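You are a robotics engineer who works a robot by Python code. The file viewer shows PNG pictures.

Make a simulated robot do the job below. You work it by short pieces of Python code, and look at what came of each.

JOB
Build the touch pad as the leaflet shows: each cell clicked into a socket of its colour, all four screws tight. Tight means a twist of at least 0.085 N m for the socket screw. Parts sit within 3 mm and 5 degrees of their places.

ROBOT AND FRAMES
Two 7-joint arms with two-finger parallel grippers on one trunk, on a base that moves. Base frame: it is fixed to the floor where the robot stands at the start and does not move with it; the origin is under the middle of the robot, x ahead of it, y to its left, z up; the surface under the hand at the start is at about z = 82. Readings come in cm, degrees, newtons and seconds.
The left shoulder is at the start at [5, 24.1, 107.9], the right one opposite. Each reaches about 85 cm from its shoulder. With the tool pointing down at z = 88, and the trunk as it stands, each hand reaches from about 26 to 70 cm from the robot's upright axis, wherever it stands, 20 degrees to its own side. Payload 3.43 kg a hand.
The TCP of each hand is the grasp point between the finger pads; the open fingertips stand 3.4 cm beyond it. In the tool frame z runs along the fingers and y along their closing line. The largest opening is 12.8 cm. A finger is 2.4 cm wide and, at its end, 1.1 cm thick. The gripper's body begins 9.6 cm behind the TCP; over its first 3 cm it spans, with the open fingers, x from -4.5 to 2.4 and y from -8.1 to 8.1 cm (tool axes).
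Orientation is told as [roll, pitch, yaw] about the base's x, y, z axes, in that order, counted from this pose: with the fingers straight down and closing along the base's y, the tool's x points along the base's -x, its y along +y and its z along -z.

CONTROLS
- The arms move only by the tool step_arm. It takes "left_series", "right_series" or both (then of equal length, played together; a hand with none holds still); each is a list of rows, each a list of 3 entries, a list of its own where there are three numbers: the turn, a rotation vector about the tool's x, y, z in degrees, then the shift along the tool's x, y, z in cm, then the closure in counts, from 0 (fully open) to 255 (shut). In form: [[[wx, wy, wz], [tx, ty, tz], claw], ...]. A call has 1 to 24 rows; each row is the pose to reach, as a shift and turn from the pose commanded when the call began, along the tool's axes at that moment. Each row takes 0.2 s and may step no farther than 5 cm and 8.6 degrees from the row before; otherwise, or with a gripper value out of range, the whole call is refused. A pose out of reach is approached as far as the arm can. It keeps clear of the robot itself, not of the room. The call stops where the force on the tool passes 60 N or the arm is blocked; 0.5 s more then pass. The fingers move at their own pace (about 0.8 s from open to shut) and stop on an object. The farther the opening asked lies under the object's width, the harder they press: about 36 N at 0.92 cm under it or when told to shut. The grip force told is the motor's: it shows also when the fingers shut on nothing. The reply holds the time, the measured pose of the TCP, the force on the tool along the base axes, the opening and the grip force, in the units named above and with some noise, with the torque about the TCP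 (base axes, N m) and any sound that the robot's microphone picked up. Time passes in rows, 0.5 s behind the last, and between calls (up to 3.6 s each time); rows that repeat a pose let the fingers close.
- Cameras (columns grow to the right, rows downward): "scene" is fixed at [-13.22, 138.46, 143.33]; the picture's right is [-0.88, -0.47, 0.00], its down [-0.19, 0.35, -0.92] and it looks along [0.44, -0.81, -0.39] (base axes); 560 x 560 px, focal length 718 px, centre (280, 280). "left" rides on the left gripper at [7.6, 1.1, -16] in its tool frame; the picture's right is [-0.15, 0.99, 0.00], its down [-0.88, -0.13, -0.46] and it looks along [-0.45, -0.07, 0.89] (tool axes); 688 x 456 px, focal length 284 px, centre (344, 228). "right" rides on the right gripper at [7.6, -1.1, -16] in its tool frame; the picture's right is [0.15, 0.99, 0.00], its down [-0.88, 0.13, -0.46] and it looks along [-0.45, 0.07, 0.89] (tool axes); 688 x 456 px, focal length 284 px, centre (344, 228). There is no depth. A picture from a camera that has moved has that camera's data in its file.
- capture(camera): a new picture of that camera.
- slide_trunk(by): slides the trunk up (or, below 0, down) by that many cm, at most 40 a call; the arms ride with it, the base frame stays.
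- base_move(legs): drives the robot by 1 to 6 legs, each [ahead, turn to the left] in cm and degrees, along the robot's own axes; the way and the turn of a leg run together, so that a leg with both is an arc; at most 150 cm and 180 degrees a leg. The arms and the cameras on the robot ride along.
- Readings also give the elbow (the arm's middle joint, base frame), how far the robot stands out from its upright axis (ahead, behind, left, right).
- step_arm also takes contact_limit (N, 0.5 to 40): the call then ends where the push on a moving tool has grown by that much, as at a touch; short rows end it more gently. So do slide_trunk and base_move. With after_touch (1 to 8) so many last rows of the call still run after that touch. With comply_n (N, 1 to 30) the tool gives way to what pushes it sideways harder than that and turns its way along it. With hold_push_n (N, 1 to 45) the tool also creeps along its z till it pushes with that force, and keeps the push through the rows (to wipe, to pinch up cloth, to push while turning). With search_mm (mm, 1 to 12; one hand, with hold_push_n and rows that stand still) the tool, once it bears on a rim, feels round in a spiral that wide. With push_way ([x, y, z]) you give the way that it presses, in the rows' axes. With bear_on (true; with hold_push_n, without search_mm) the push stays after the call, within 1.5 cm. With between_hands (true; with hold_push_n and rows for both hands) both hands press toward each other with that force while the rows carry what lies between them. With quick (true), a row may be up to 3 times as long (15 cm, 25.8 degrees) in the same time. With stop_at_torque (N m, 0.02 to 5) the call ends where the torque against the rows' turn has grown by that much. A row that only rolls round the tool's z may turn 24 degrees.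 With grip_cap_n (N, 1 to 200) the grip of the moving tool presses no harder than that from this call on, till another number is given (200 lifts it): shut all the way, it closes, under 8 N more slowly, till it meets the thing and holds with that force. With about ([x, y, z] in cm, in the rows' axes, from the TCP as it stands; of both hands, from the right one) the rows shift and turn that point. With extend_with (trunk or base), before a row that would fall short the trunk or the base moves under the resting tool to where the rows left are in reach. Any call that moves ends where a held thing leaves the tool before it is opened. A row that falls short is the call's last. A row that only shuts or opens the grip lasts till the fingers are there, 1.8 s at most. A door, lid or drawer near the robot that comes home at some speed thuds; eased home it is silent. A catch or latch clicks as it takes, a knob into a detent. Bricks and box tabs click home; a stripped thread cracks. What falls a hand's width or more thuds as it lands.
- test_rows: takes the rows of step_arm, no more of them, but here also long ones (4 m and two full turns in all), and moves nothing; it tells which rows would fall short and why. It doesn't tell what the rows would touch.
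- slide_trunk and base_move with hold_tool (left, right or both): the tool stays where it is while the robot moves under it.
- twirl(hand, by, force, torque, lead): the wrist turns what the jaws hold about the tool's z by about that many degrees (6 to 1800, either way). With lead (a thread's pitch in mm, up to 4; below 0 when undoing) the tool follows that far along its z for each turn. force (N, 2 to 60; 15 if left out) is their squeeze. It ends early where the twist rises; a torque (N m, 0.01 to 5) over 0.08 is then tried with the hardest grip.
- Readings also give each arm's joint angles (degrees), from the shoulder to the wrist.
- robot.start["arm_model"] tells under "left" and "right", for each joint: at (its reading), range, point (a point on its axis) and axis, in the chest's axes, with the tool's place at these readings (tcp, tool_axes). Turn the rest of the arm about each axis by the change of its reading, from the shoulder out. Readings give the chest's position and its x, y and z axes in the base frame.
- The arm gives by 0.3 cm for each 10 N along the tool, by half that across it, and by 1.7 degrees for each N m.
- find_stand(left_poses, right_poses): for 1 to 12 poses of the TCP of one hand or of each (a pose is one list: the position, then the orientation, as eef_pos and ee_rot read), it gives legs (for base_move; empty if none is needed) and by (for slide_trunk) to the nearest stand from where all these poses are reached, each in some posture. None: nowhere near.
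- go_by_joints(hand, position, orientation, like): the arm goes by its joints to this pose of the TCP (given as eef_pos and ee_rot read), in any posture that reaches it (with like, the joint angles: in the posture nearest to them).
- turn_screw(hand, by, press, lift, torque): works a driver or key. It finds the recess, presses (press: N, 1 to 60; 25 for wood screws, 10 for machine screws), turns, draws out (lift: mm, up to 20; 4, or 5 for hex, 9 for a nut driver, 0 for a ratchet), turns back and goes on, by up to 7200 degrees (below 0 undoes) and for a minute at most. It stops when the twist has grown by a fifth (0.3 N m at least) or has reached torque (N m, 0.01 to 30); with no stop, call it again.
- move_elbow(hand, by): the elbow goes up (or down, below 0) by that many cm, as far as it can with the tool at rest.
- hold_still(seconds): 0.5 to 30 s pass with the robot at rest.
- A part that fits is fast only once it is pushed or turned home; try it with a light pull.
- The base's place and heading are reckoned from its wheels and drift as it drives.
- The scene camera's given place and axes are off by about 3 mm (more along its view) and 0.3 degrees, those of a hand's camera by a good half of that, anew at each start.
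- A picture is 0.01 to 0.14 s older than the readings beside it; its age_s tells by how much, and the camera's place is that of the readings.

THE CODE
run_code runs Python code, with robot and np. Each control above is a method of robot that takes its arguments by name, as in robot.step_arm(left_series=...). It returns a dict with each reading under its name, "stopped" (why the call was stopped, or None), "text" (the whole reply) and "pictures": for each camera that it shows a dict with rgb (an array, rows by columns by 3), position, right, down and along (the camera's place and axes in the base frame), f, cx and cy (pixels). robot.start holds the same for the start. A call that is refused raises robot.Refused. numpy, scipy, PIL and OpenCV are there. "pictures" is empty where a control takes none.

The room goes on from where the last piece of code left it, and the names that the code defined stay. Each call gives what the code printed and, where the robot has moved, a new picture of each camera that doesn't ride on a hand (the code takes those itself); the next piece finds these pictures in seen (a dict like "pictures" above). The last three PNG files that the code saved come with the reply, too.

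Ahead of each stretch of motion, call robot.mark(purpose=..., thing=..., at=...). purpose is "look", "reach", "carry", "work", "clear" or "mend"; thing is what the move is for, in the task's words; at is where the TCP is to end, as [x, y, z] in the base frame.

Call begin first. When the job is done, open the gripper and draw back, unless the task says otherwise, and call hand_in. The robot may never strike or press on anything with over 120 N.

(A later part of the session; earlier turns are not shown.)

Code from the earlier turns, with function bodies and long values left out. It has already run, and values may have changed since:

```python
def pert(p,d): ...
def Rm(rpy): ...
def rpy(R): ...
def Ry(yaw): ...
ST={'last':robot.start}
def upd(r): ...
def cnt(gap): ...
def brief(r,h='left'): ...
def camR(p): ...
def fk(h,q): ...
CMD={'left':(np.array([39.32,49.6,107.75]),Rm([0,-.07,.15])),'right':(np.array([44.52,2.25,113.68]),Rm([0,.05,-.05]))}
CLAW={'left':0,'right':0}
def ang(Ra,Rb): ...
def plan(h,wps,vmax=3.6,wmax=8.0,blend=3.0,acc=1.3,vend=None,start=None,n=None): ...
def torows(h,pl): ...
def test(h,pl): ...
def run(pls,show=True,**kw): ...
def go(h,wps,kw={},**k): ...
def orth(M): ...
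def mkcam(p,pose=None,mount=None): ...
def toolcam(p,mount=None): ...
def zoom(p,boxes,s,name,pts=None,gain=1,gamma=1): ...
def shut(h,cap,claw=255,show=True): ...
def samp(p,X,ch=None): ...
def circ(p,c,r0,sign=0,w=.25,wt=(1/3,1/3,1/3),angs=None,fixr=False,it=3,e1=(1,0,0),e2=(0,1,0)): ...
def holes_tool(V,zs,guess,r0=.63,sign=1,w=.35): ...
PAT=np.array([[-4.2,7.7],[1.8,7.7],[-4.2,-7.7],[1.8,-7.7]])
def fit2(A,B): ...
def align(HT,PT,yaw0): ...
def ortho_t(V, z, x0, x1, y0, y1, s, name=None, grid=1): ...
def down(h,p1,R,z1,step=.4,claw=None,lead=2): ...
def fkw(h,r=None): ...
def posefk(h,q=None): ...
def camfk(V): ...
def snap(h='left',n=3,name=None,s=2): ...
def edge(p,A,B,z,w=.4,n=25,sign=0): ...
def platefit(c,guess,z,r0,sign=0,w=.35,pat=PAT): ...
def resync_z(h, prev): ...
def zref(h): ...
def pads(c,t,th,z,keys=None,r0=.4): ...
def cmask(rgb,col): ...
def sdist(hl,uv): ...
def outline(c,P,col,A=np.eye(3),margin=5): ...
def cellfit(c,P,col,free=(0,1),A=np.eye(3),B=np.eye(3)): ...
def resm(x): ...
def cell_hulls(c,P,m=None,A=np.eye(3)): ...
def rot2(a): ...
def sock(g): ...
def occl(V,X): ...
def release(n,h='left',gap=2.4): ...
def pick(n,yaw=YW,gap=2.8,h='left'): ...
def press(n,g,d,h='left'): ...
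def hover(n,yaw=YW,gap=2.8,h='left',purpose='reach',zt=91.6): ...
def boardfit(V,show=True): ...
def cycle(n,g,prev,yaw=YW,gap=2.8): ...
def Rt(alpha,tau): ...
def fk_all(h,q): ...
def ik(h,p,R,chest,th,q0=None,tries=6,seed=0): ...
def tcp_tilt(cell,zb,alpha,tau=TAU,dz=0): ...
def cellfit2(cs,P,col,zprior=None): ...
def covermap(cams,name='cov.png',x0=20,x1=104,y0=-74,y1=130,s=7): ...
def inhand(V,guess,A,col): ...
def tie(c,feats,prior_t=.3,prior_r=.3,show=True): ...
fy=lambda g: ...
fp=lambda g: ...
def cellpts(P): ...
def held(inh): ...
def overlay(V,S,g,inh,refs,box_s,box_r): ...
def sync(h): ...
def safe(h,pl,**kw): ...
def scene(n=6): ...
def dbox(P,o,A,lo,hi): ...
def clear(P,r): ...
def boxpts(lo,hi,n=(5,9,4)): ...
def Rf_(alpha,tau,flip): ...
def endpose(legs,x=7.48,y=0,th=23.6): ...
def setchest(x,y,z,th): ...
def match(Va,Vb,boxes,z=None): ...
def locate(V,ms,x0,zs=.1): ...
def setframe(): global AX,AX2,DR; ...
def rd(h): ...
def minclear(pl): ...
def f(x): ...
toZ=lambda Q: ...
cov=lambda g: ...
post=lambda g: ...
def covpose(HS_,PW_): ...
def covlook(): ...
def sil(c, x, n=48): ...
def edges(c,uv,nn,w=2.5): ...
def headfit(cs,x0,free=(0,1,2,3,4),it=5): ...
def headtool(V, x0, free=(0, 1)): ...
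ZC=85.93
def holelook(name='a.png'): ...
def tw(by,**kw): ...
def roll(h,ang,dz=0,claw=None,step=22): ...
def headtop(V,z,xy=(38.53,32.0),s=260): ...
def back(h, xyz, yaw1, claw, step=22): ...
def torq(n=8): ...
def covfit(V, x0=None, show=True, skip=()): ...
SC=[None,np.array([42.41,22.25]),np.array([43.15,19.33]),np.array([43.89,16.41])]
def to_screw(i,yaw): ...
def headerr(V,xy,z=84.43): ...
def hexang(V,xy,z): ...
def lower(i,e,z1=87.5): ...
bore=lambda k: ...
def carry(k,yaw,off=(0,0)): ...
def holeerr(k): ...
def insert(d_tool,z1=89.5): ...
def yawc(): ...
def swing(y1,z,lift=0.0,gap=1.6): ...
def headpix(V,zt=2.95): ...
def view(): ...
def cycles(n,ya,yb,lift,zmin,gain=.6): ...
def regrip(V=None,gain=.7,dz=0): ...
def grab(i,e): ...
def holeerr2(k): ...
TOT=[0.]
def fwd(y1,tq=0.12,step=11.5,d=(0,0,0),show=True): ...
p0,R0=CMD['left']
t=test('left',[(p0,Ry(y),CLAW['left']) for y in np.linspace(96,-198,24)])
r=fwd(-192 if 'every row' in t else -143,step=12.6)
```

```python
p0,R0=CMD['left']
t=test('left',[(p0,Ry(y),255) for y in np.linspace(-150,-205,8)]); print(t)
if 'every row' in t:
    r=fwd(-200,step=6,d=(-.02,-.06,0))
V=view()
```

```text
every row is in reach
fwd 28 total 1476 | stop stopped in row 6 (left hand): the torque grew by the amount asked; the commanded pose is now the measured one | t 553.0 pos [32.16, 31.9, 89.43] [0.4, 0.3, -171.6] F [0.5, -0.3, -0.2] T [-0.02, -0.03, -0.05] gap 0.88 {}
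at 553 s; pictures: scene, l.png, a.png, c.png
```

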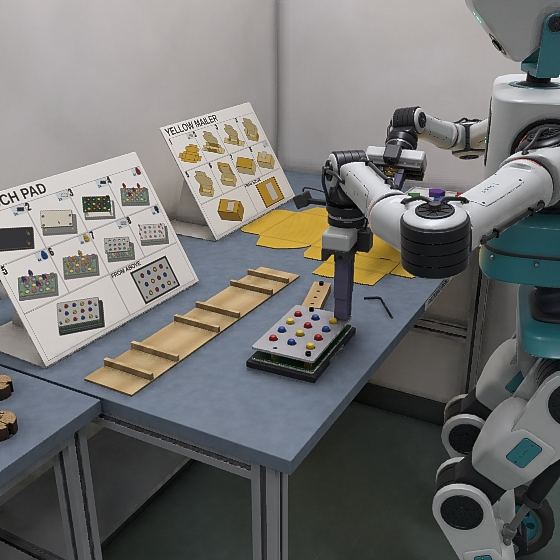

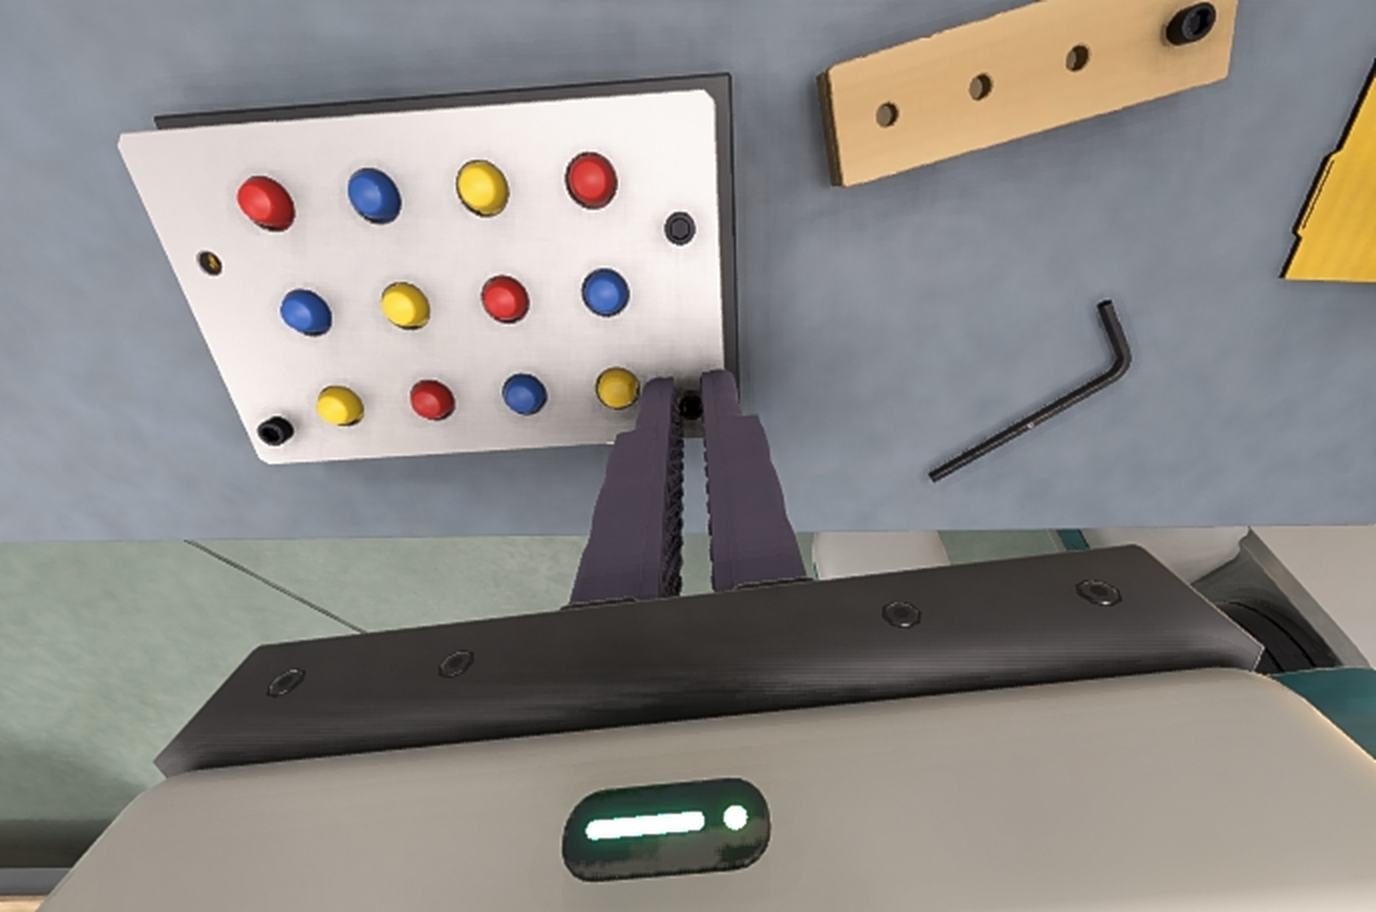

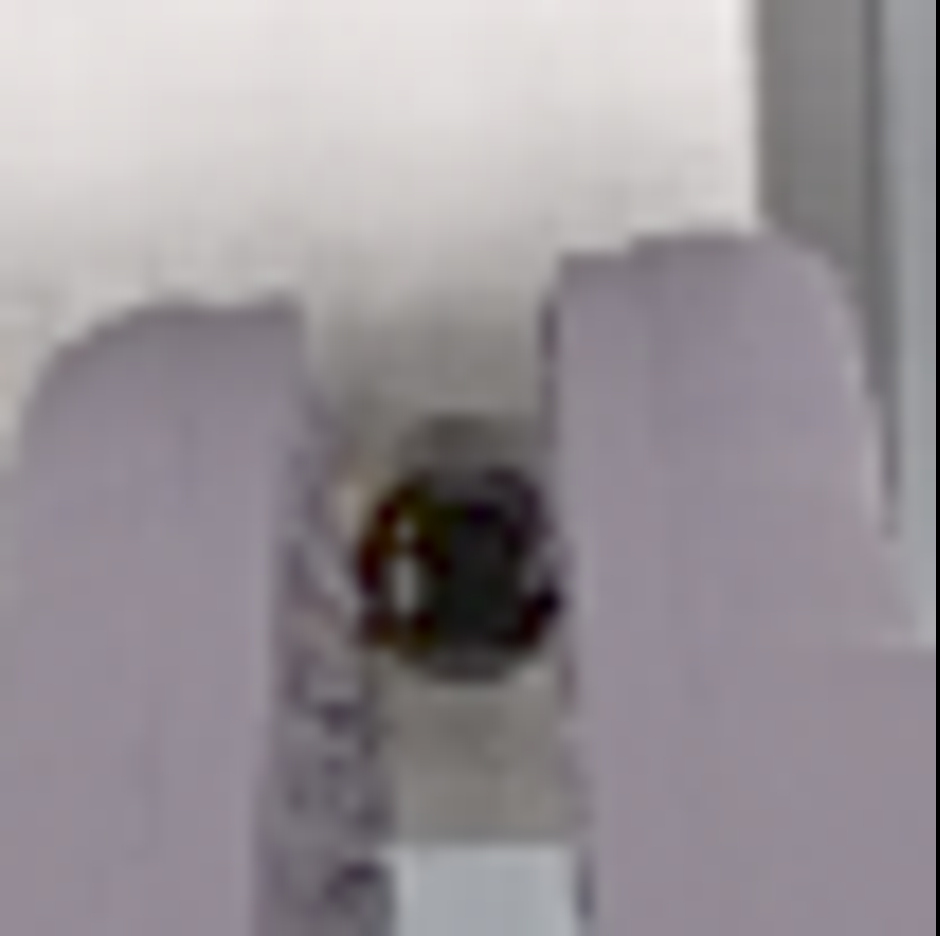

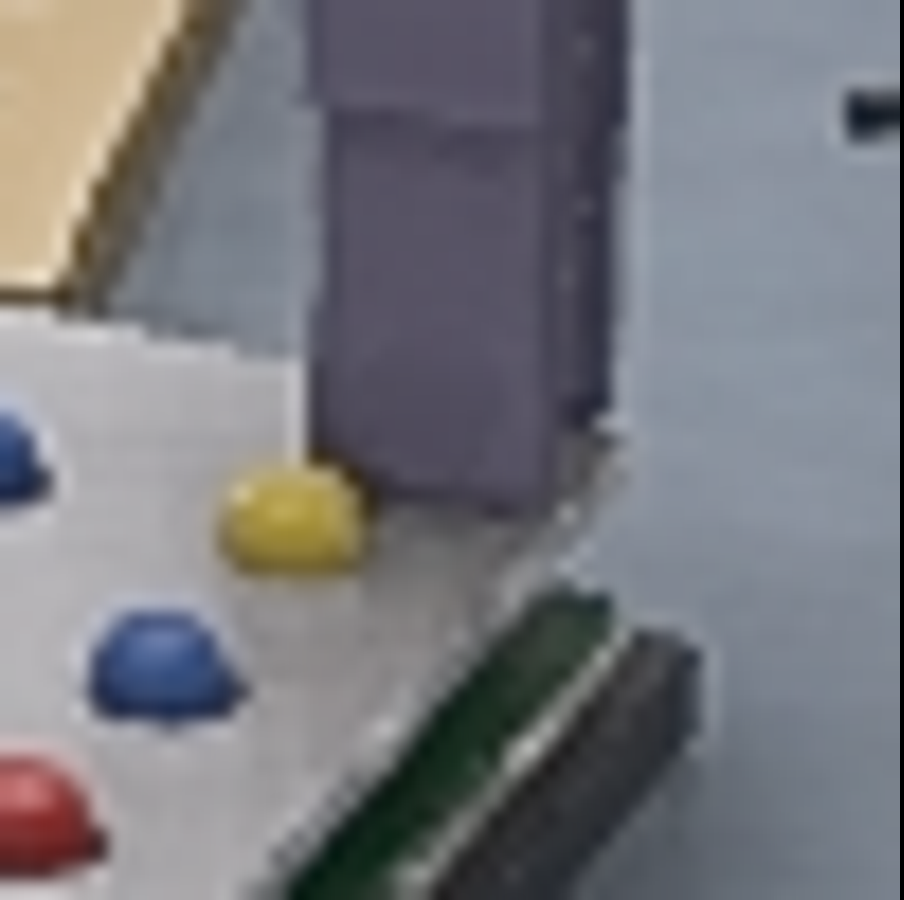

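```python
r=fwd(yawc()-19,tq=.2,step=3)
```

```text
fwd 19 total 1494 | stop None | t 555.4 pos [32.15, 31.92, 89.43] [0.5, 0.3, 169.8] F [0.6, -0.3, 2.6] T [-0.02, -0.01, 0.1] gap 0.86 {}
at 555 s; pictures: scene
```

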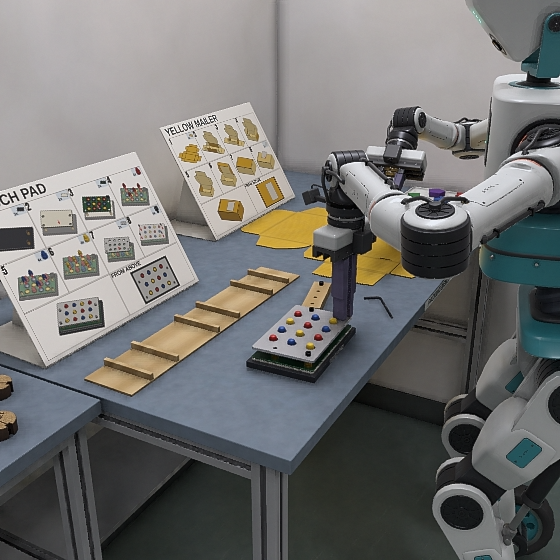

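```python
p0,R0=CMD['left']; y0=yawc(); print(y0)
pl=[(p0+np.array([0,0,min(.07,.035*(i+1))]),Ry(y0-2.4*(i+1)),255) for i in range(5)]
r=run({'left':pl},stop_at_torque=.15)
```

```text
-191.07949462707214
stop: None | t 556.6 | pos [32.17, 31.92, 89.43] rot [0.3, 0.0, 157.6] F [-1.0, 2.3, 0.6] T [0.08, 0.01, 0.03] gap 0.86 grip 35.7 q [72.3, 62.9, -74.6, 125.6, 83.5, -94.2, -154.2]
    left joints allow a turn about the tool's z of : [10.0, -320.0]
    stops so far : 1
   meas-cmd [ 0.174 -0.111 -0.07 ] [-0.276  0.117  0.2  ]
at 557 s; pictures: scene
```

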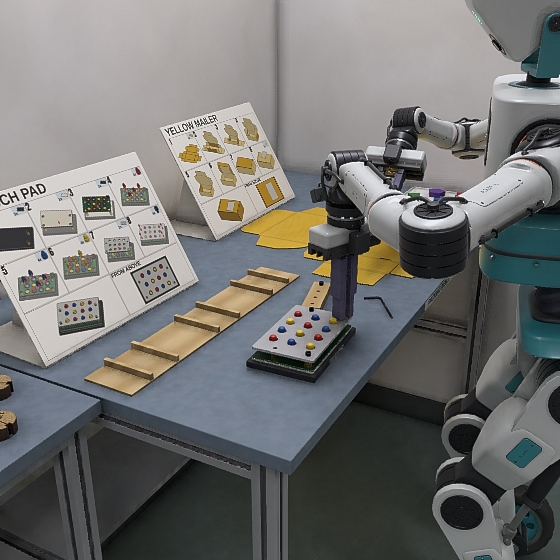

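```python
def swing2(y1,z,lift,gap=1.5):
    p0,R0=CMD['left']; y0=yawc(); c=cnt(gap); pu=np.array([p0[0],p0[1],z+lift]); pd=np.array([p0[0],p0[1],z])
    pl=[(p0,R0,c),(p0+(pu-p0)*.6,Ry(y0+2),c),(pu,Ry(y0+8),c)]; y0+=8; ye=y1-6
    n=int(np.ceil((ye-y0)/23)); pl+=[(pu,Ry(y0+(ye-y0)*(i+1)/n),c) for i in range(n)]
    pl+=[(pu+(pd-pu)*.6,Ry(y1-2),c),(pd,Ry(y1),c)]
    return run({'left':pl},grip_cap_n=200)
def yawc():
    y=rpy(CMD['left'][1])[2]; q7=ST['last']['left_joint angles'][6]
    return y-360 if (y>90 and q7<0) else y
print(yawc())
r=swing2(-75,89.45,.85)
V=view()
regrip(V)
r=fwd(-140,tq=.125,step=4)
```

```text
-203.0794946270721
stop: None | t 559.7 | pos [32.19, 31.91, 89.42] rot [0.2, -0.5, -74.7] F [-0.1, -0.1, 0.0] T [-0.01, 0.01, 0.03] gap 1.47 grip 0.0 q [71.3, 63.2, -73.3, 125.9, 83.3, -94.3, -26.7]
    left joints allow a turn about the tool's z of : [140.0, -200.0]
    stops so far : 1
   meas-cmd [ 0.194 -0.121 -0.03 ] [-0.432 -0.322 -0.179]
  head off [-0.071  0.017] 0.11 zt 2.97
  shut gap 0.87 pos [32.22, 31.83, 89.42] F [1.6, 0.8, 0.6] T [0.01, -0.09, 0.0]
fwd 31 total 1525 | stop stopped in row 9 (left hand): the torque grew by the amount asked; the commanded pose is now the measured one | t 563.8 pos [32.21, 31.86, 89.43] [0.0, -0.3, -105.7] F [-0.4, 0.6, 0.1] T [-0.04, -0.01, -0.01] gap 0.85 {}
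at 564 s; pictures: scene, l.png, a.png, c.png
```

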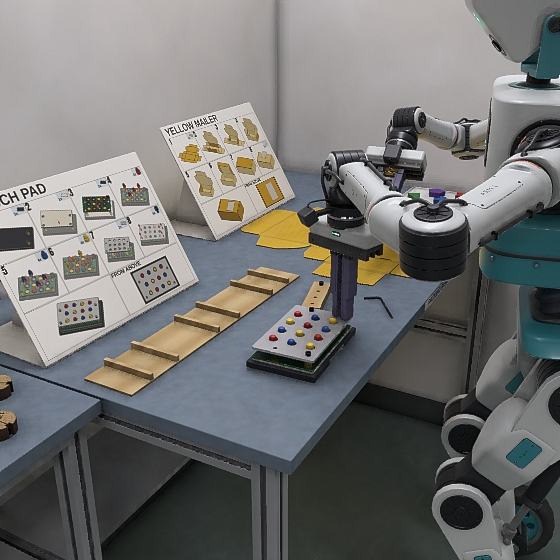

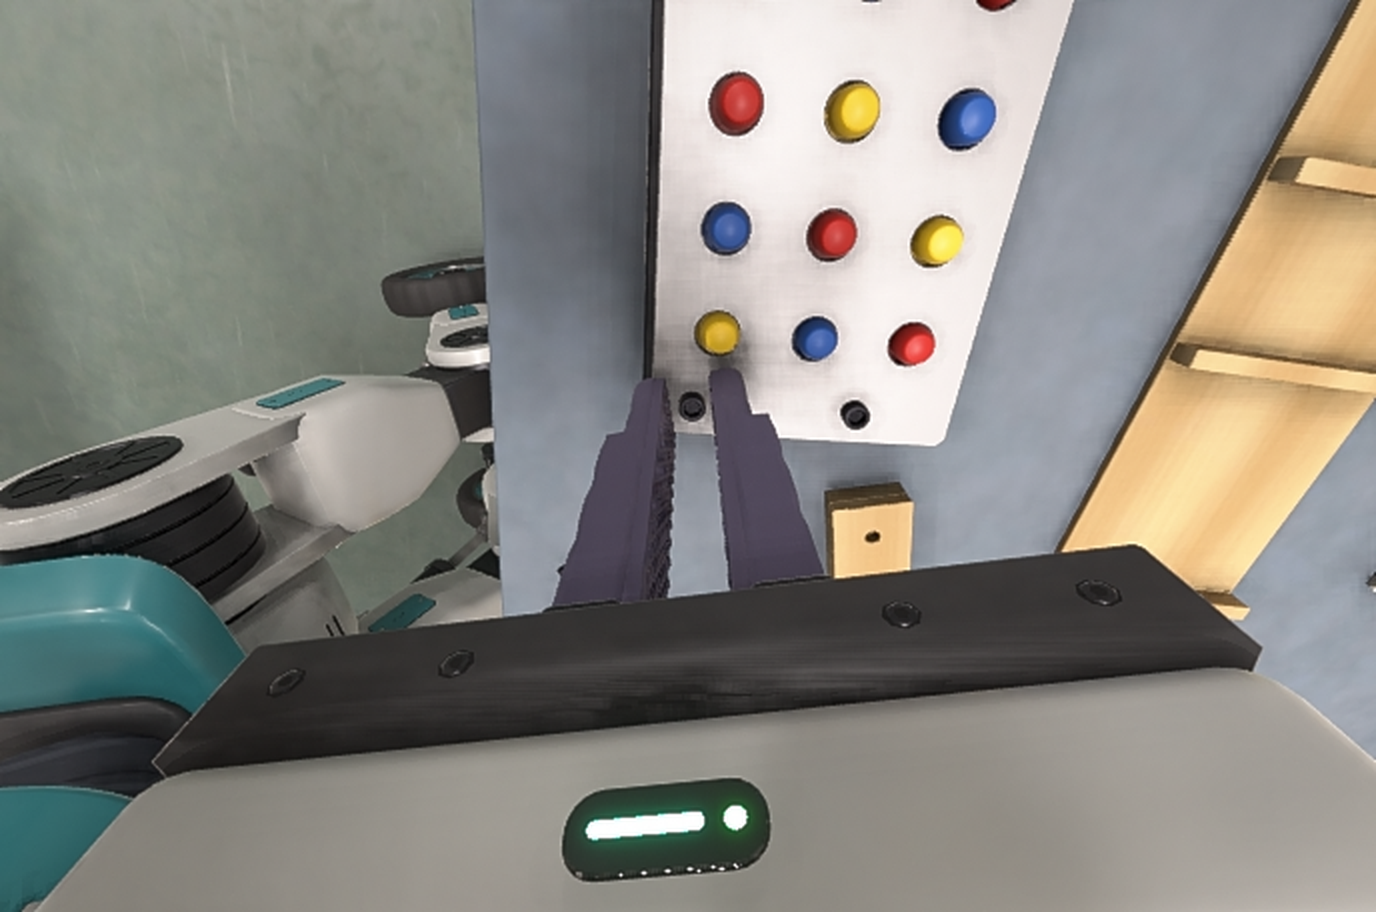

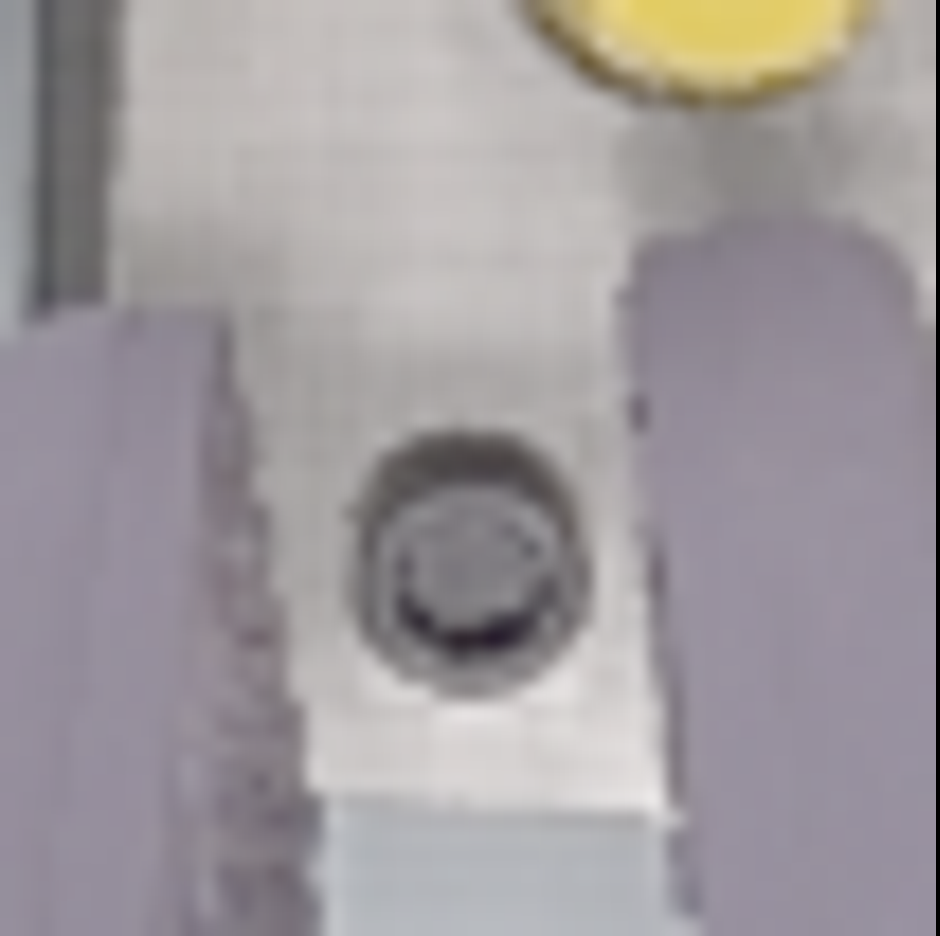

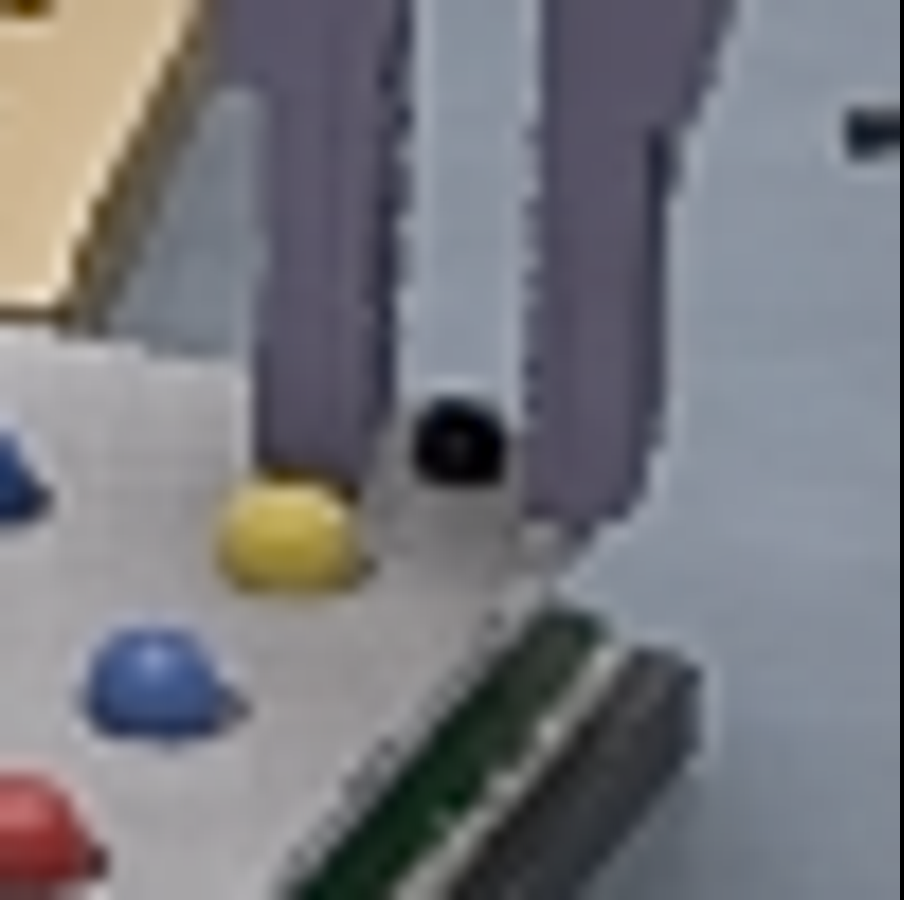

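```python
r=fwd(yawc()-30,tq=.135,step=3)
```

```text
fwd 12 total 1537 | stop stopped in row 5 (left hand): the torque grew by the amount asked; the commanded pose is now the measured one | t 566.1 pos [32.23, 32.07, 89.47] [0.1, -0.4, -117.6] F [0.5, 0.2, 0.8] T [0.02, -0.01, -0.02] gap 0.85 {}
at 566 s; pictures: scene
```

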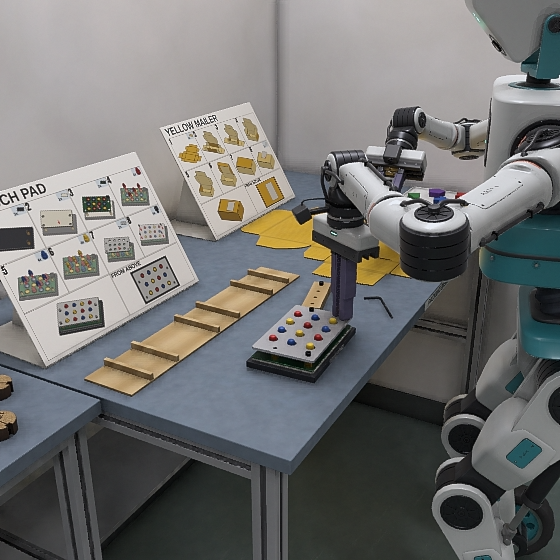

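```python
DONE=[0,2,3]
SC[3]=np.array([43.94,16.42])-[.2,.05]
r=to_screw(3,-50)
SC[3]=np.array([43.94,16.42])
V=snap('left',name='l.png'); zt=ST['last']['left_eef_pos'][2]-84.55; e,res=headpix(V,zt); print(e,res,zt)
zoom(V,[(315,170,380,235)],14,'a.png',gamma=.5)
```

```text
14
stop: None | t 570.0 | pos [43.58, 16.68, 88.83] rot [-0.4, -0.1, -49.6] F [0.3, 0.6, -0.2] T [0.01, -0.01, -0.01] gap 1.93 grip 0.2 q [74.2, 25.3, -75.7, 99.9, 77.3, -99.4, 9.1]
    left joints allow a turn about the tool's z of : [180.0, -170.0]
    stops so far : 1
   meas-cmd [ 0.144 -0.059  0.13 ] [-0.334  0.242 -0.08 ]
[-0.042  0.157] 0.13648825269563297 4.280000000000001
at 570 s; pictures: scene, l.png, a.png
```

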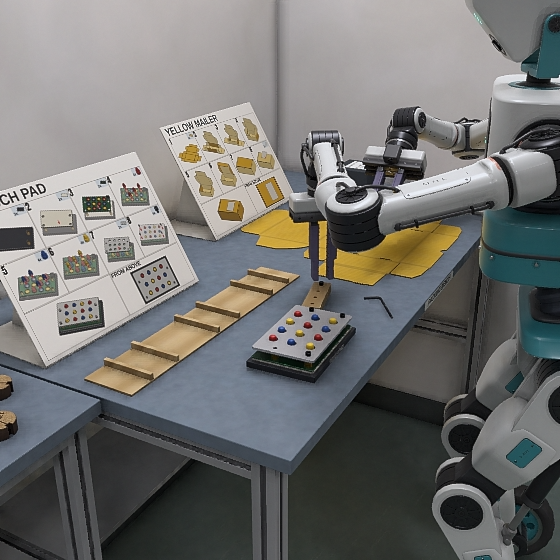

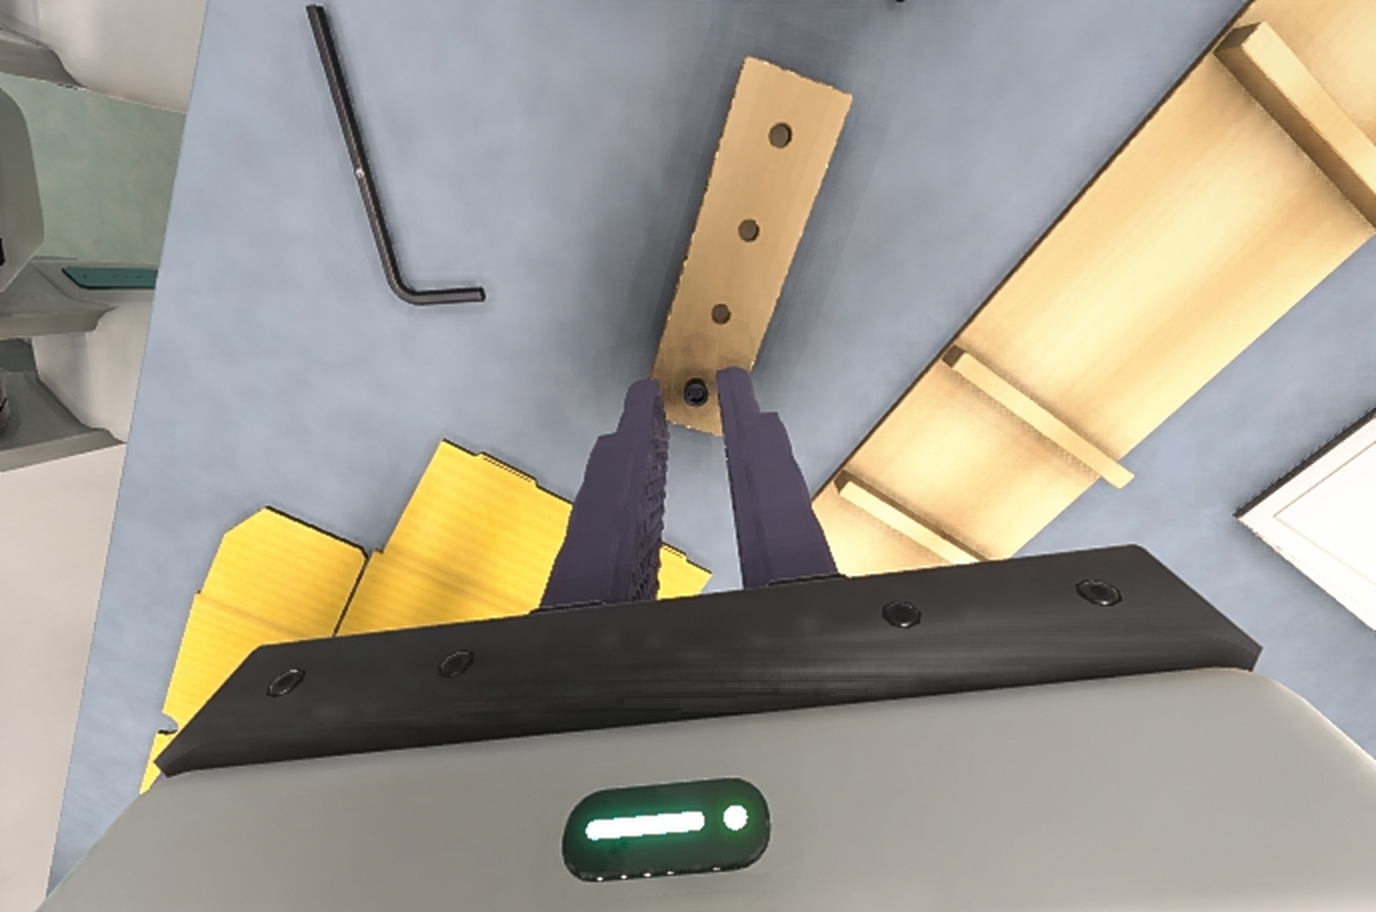

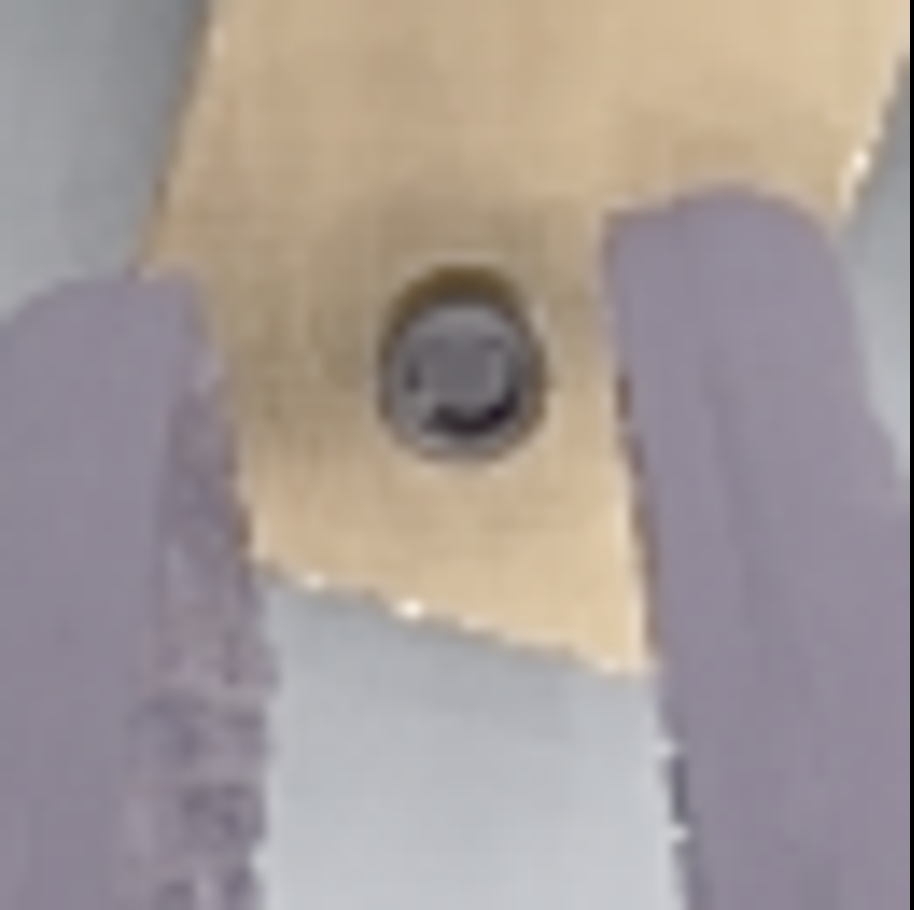

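```python
grab(3,(-.05,.15))
def carry(k,yaw,off=(0,0)):
    p0,R0=CMD['left']; T=bore(k)+np.array(off); y0=rpy(R0)[2]
    robot.mark(purpose='carry',thing='socket screw',at=[float(T[0]),float(T[1]),89.8])
    pl=[(p0+np.array([0,0,d]),R0,255) for d in(.3,.8,1.5)]
    pl+=plan('left',[((p0[0],p0[1],92.9),Ry(y0+8),255),((T[0],T[1],92.7),Ry(yaw-4),255),((T[0],T[1],91.2),Ry(yaw),255)],vmax=3.0,blend=1.3,acc=1.0,vend=.4,start=(pl[-1][0],R0))
    print(len(pl)); return safe('left',pl)
r=carry(1,110,off=(-.15,0))
V,d=holeerr2(1)
x=covfit(V,skip=(0,1,2,3)); t,R=V['fk']; P=np.array([*(x[:2]+rot2(x[2])@np.array(PAT[1])),ZC]); print('by cover',R.T@(P-t))
```

```text
stop: None | t 571.4 | pos [43.72, 16.93, 87.75] rot [-0.4, -0.1, -49.6] F [-0.3, -0.1, 0.6] T [-0.02, 0.03, -0.03] gap 1.66 grip 0.1 q [73.1, 25.5, -76.4, 99.4, 76.1, -98.1, 8.3]
    left joints allow a turn about the tool's z of : [180.0, -170.0]
    stops so far : 1
   meas-cmd [0.14  0.132 0.25 ] [-0.334  0.242 -0.08 ]
head [43.918 16.411 84.43 ] 0.13 tool [-0.021 -0.079  2.795] fk [43.97  16.494 87.224]
off [-0.207 -0.078] 0.16445607428088155 3.200000000000003
stop: None | t 572.9 | pos [43.77, 16.71, 87.54] rot [-0.3, -0.4, -49.5] F [-0.2, 0.7, 0.5] T [0.0, -0.02, 0.0] gap 0.83 grip 20.3 q [72.9, 25.4, -76.3, 99.4, 76.0, -98.0, 8.4]
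    left joints allow a turn about the tool's z of : [180.0, -170.0]
    stops so far : 1
   meas-cmd [0.129 0.079 0.04 ] [-0.499 -0.027  0.019]
29
stop: None | t 579.6 | pos [37.1, 47.75, 90.94] rot [0.1, 0.4, 110.5] F [0.0, -0.4, 0.5] T [-0.01, 0.0, -0.03] gap 0.83 grip 20.7 q [69.8, 68.6, -66.1, 98.9, 83.8, -95.9, 125.8]
    left joints allow a turn about the tool's z of : [290.0, -40.0]
    stops so far : 1
   meas-cmd [ 0.131  0.049 -0.26 ] [-0.41  -0.043  0.02 ]
fk [37.53  47.497 90.477] [  0.036   0.242 110.075] cmd [37.534 47.386 91.2  ]
hole [ 0.023 -0.045] 0.018 screw [ 0.069 -0.04 ] [ 0.069  0.001 -3.   ] zc 5.009999999999991
shift [-0.025 -0.029]
cover [36.188 39.695  2.972] 5 0.04499029273658195 [np.float64(0.79), np.float64(0.78), np.float64(0.79), np.float64(0.79), np.float64(0.79)]
by cover [ 0.018 -0.05   4.547]
at 580 s; pictures: scene, l.png, a.png
```

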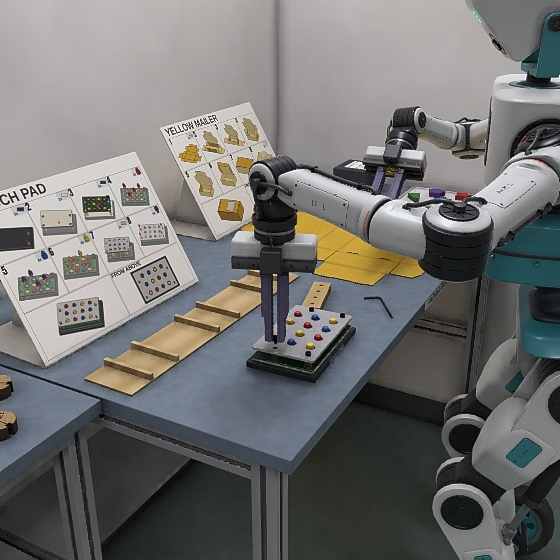

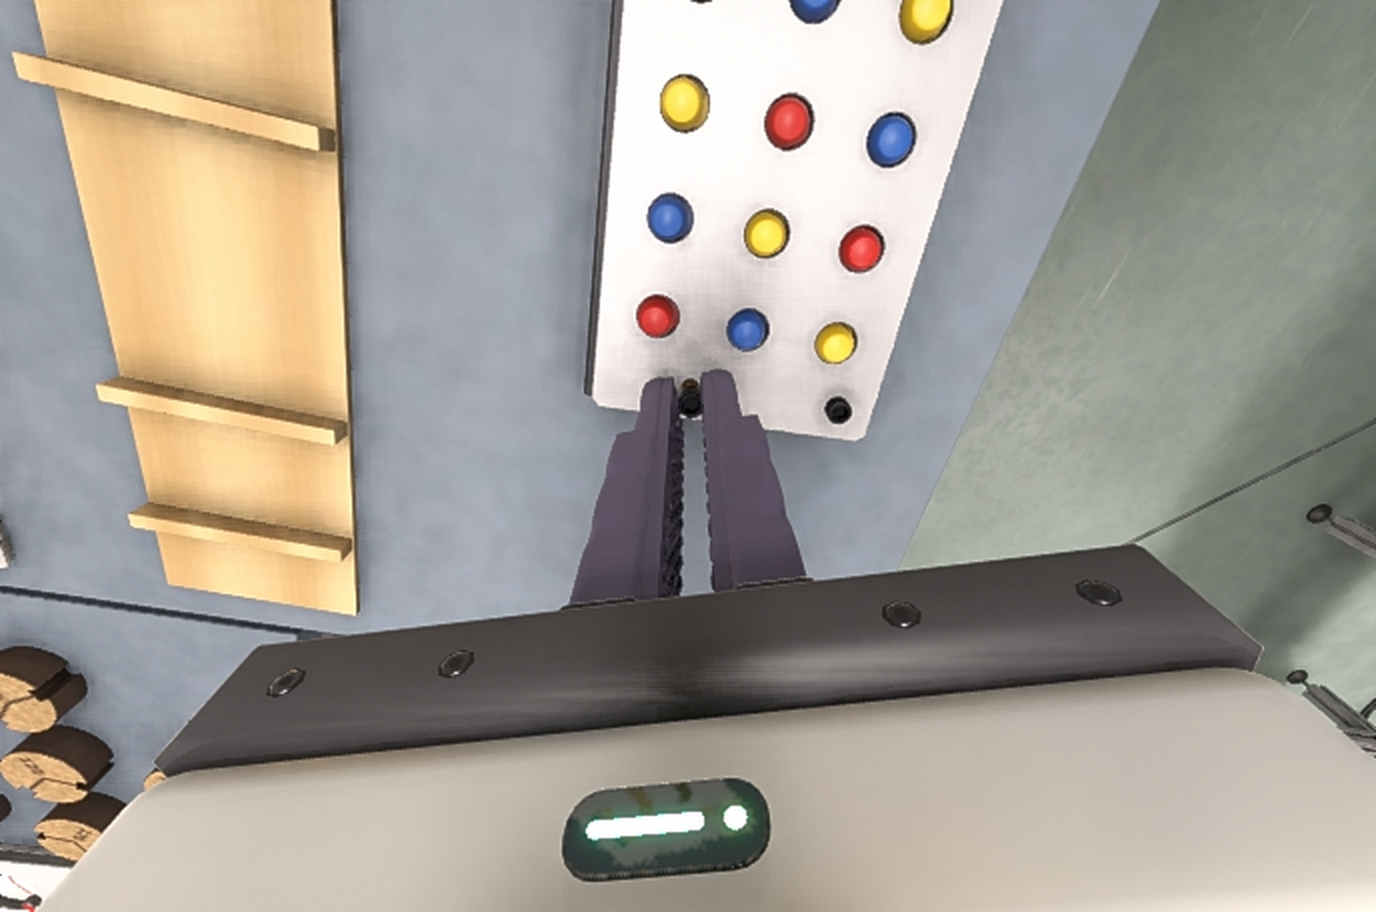

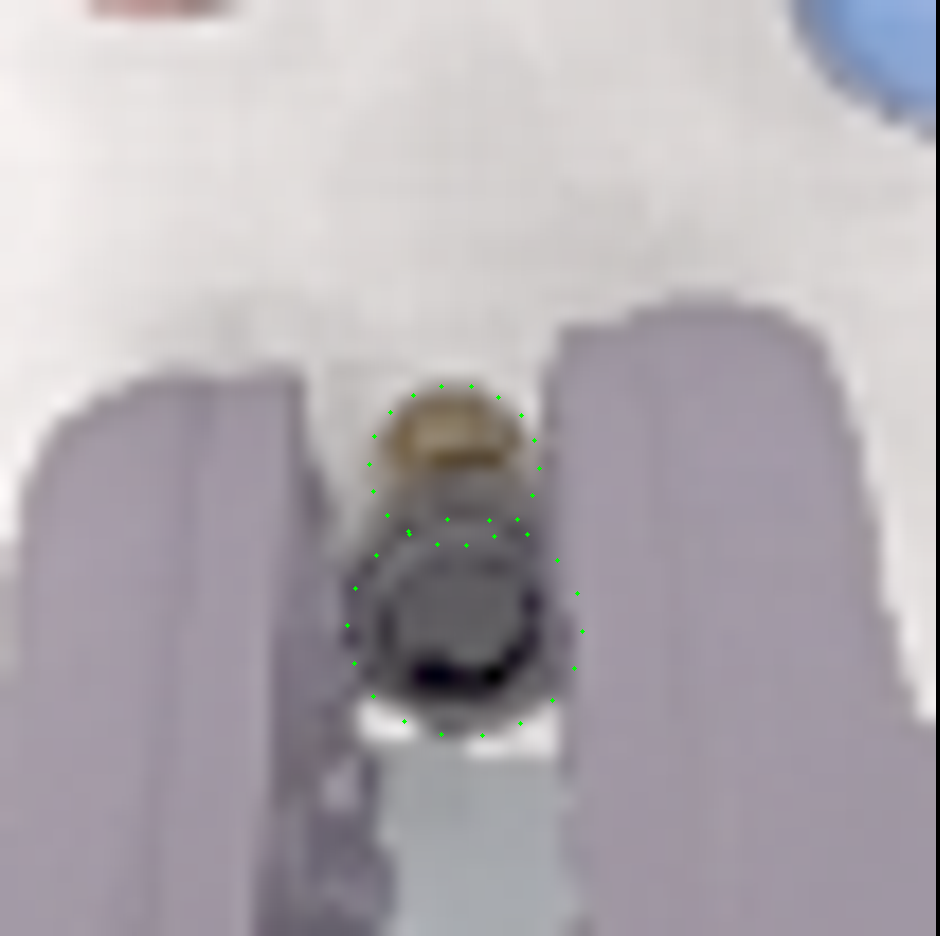

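```python
V=insert((-.02,-.04))
print(ST['last']['chest position'])
```

```text
stop: stopped in row 8 (left hand): the force on the tool changed by as much as was asked; the commanded pose now lies on the row's line, as far along as the tool got | t 581.7 | pos [36.95, 47.79, 90.3] rot [-0.1, 0.1, 110.5] F [0.1, 2.6, -0.1] T [0.08, -0.01, -0.04] gap 0.83 grip 20.5 q [68.9, 68.5, -66.3, 99.0, 83.2, -95.0, 125.9]
    left joints allow a turn about the tool's z of : [290.0, -40.0]
    stops so far : 1
    stopped in row 8 (left hand) : the force on the tool changed by as much as was asked; the commanded pose now lies on the row's line, as far along as the tool got
   meas-cmd [-0.049  0.058  0.8  ] [-0.06  -0.128  0.021]
fk [37.537 47.421 89.74 ] cmd [37.564 47.418 90.463]
[2.62, -1.17, 115.4]
at 582 s; pictures: scene, l.png, a.png, c.png
```

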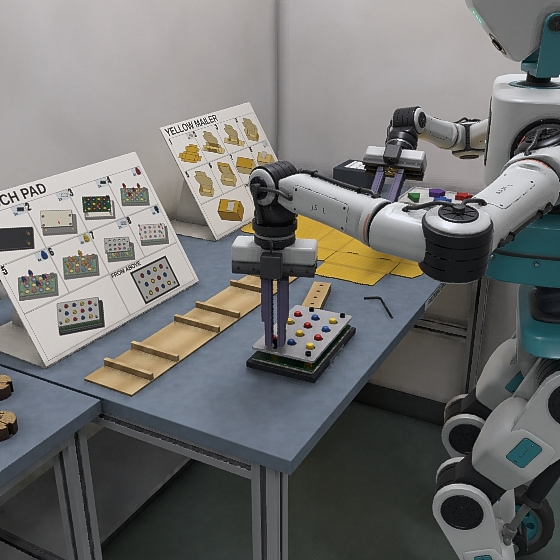

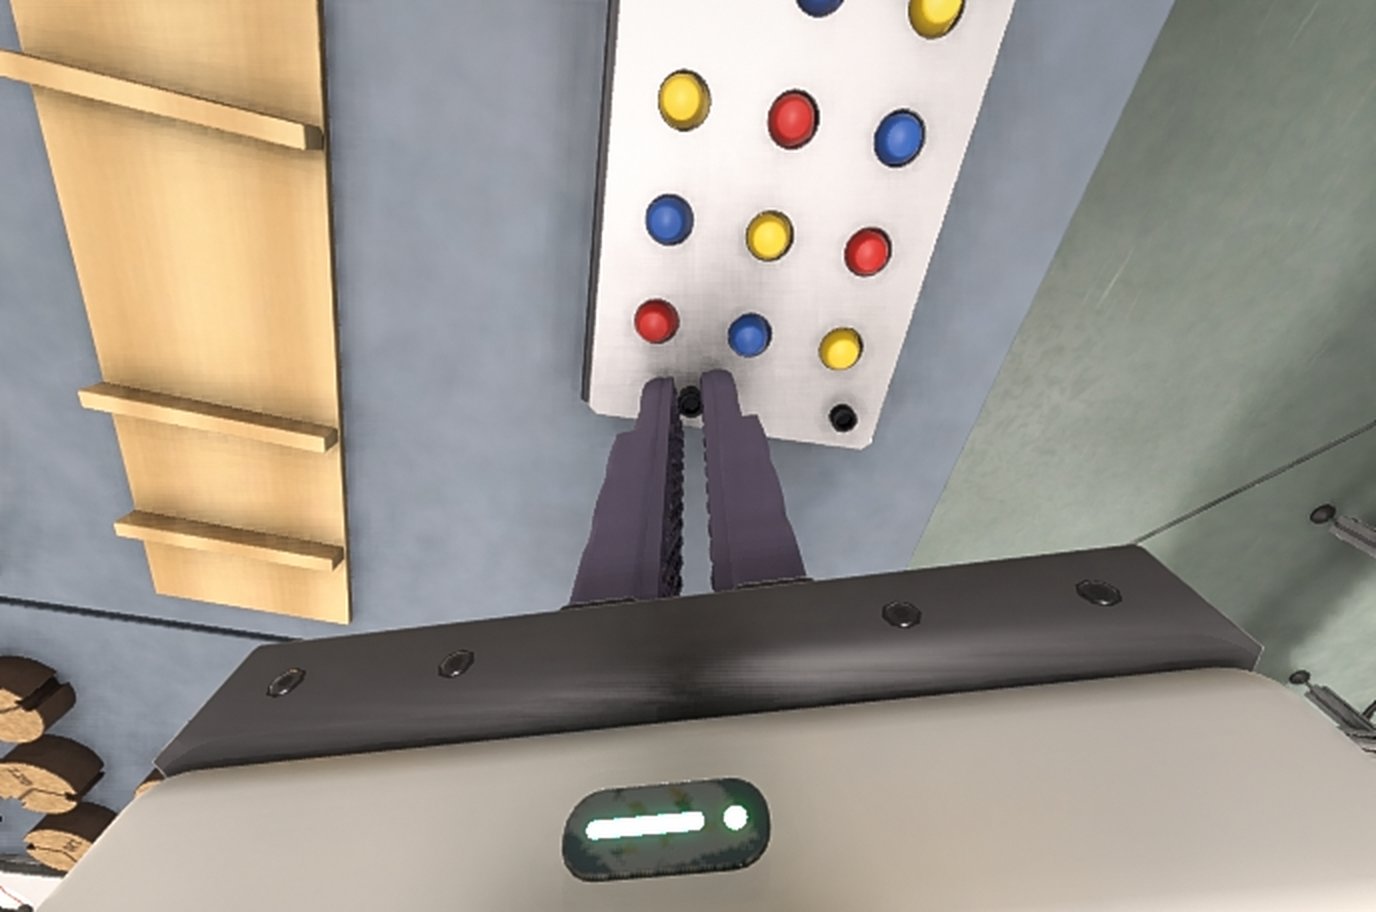

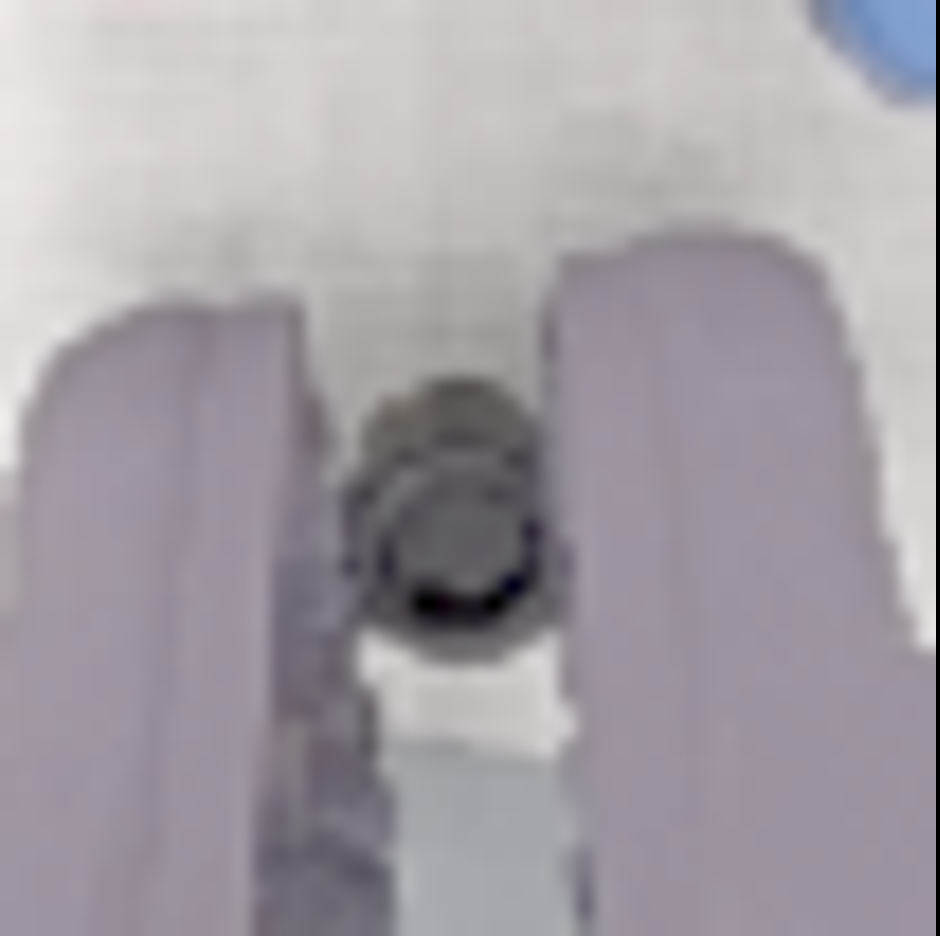

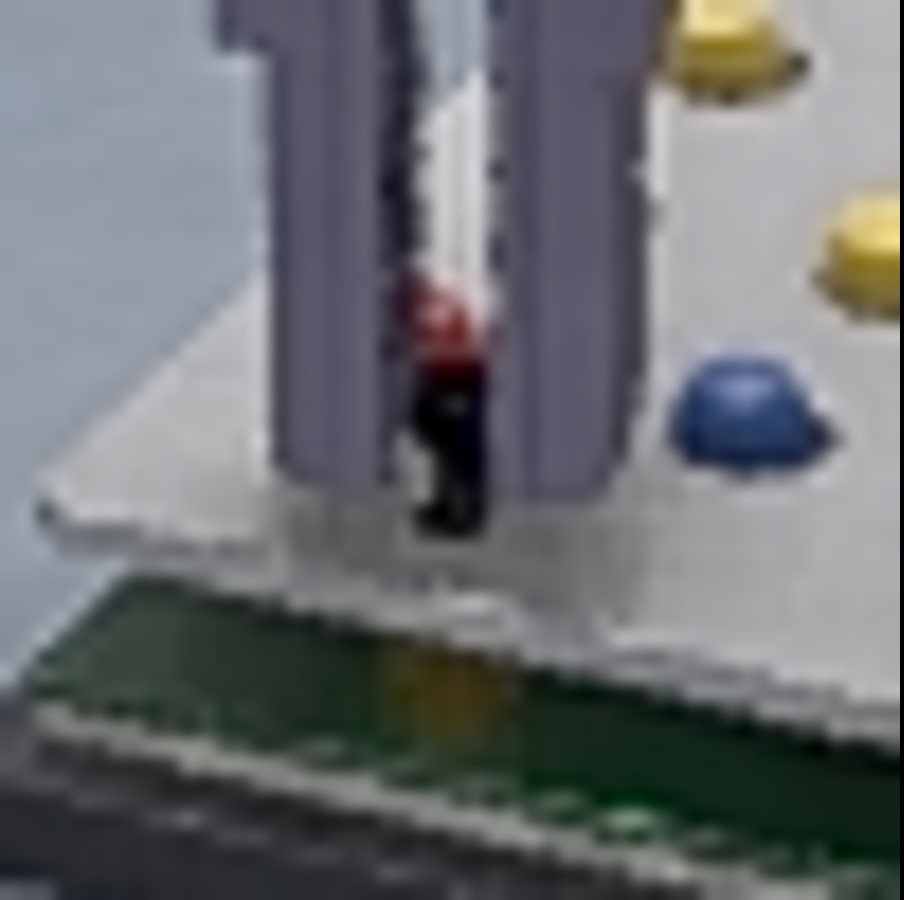

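```python
p0,R0=CMD['left']; CMD['left']=(np.array([p0[0],p0[1],90.3]),R0); p0,R0=CMD['left']
p1=p0+np.array([0,.06,-.06])
r=run({'left':down('left',p1,R0,89.45,step=.12,lead=1)},contact_limit=5)
if r['stopped']: CMD['left']=(np.array([p1[0],p1[1],r['left_eef_pos'][2]]),R0)
V=view()
```

```text
stop: stopped in row 7 (left hand): the force on the tool changed by as much as was asked; the commanded pose now lies on the row's line, as far along as the tool got | t 583.7 | pos [37.11, 47.65, 89.88] rot [-0.1, 0.2, 110.4] F [0.7, 0.5, 0.0] T [-0.03, -0.04, 0.05] gap 0.83 grip 20.9 q [68.4, 68.5, -66.4, 98.7, 83.0, -94.3, 125.5]
    left joints allow a turn about the tool's z of : [290.0, -40.0]
    stops so far : 1
    stopped in row 7 (left hand) : the force on the tool changed by as much as was asked; the commanded pose now lies on the row's line, as far along as the tool got
   meas-cmd [ 0.109 -0.144  0.43 ] [-0.154 -0.162 -0.079]
at 584 s; pictures: scene, l.png, a.png, c.png
```

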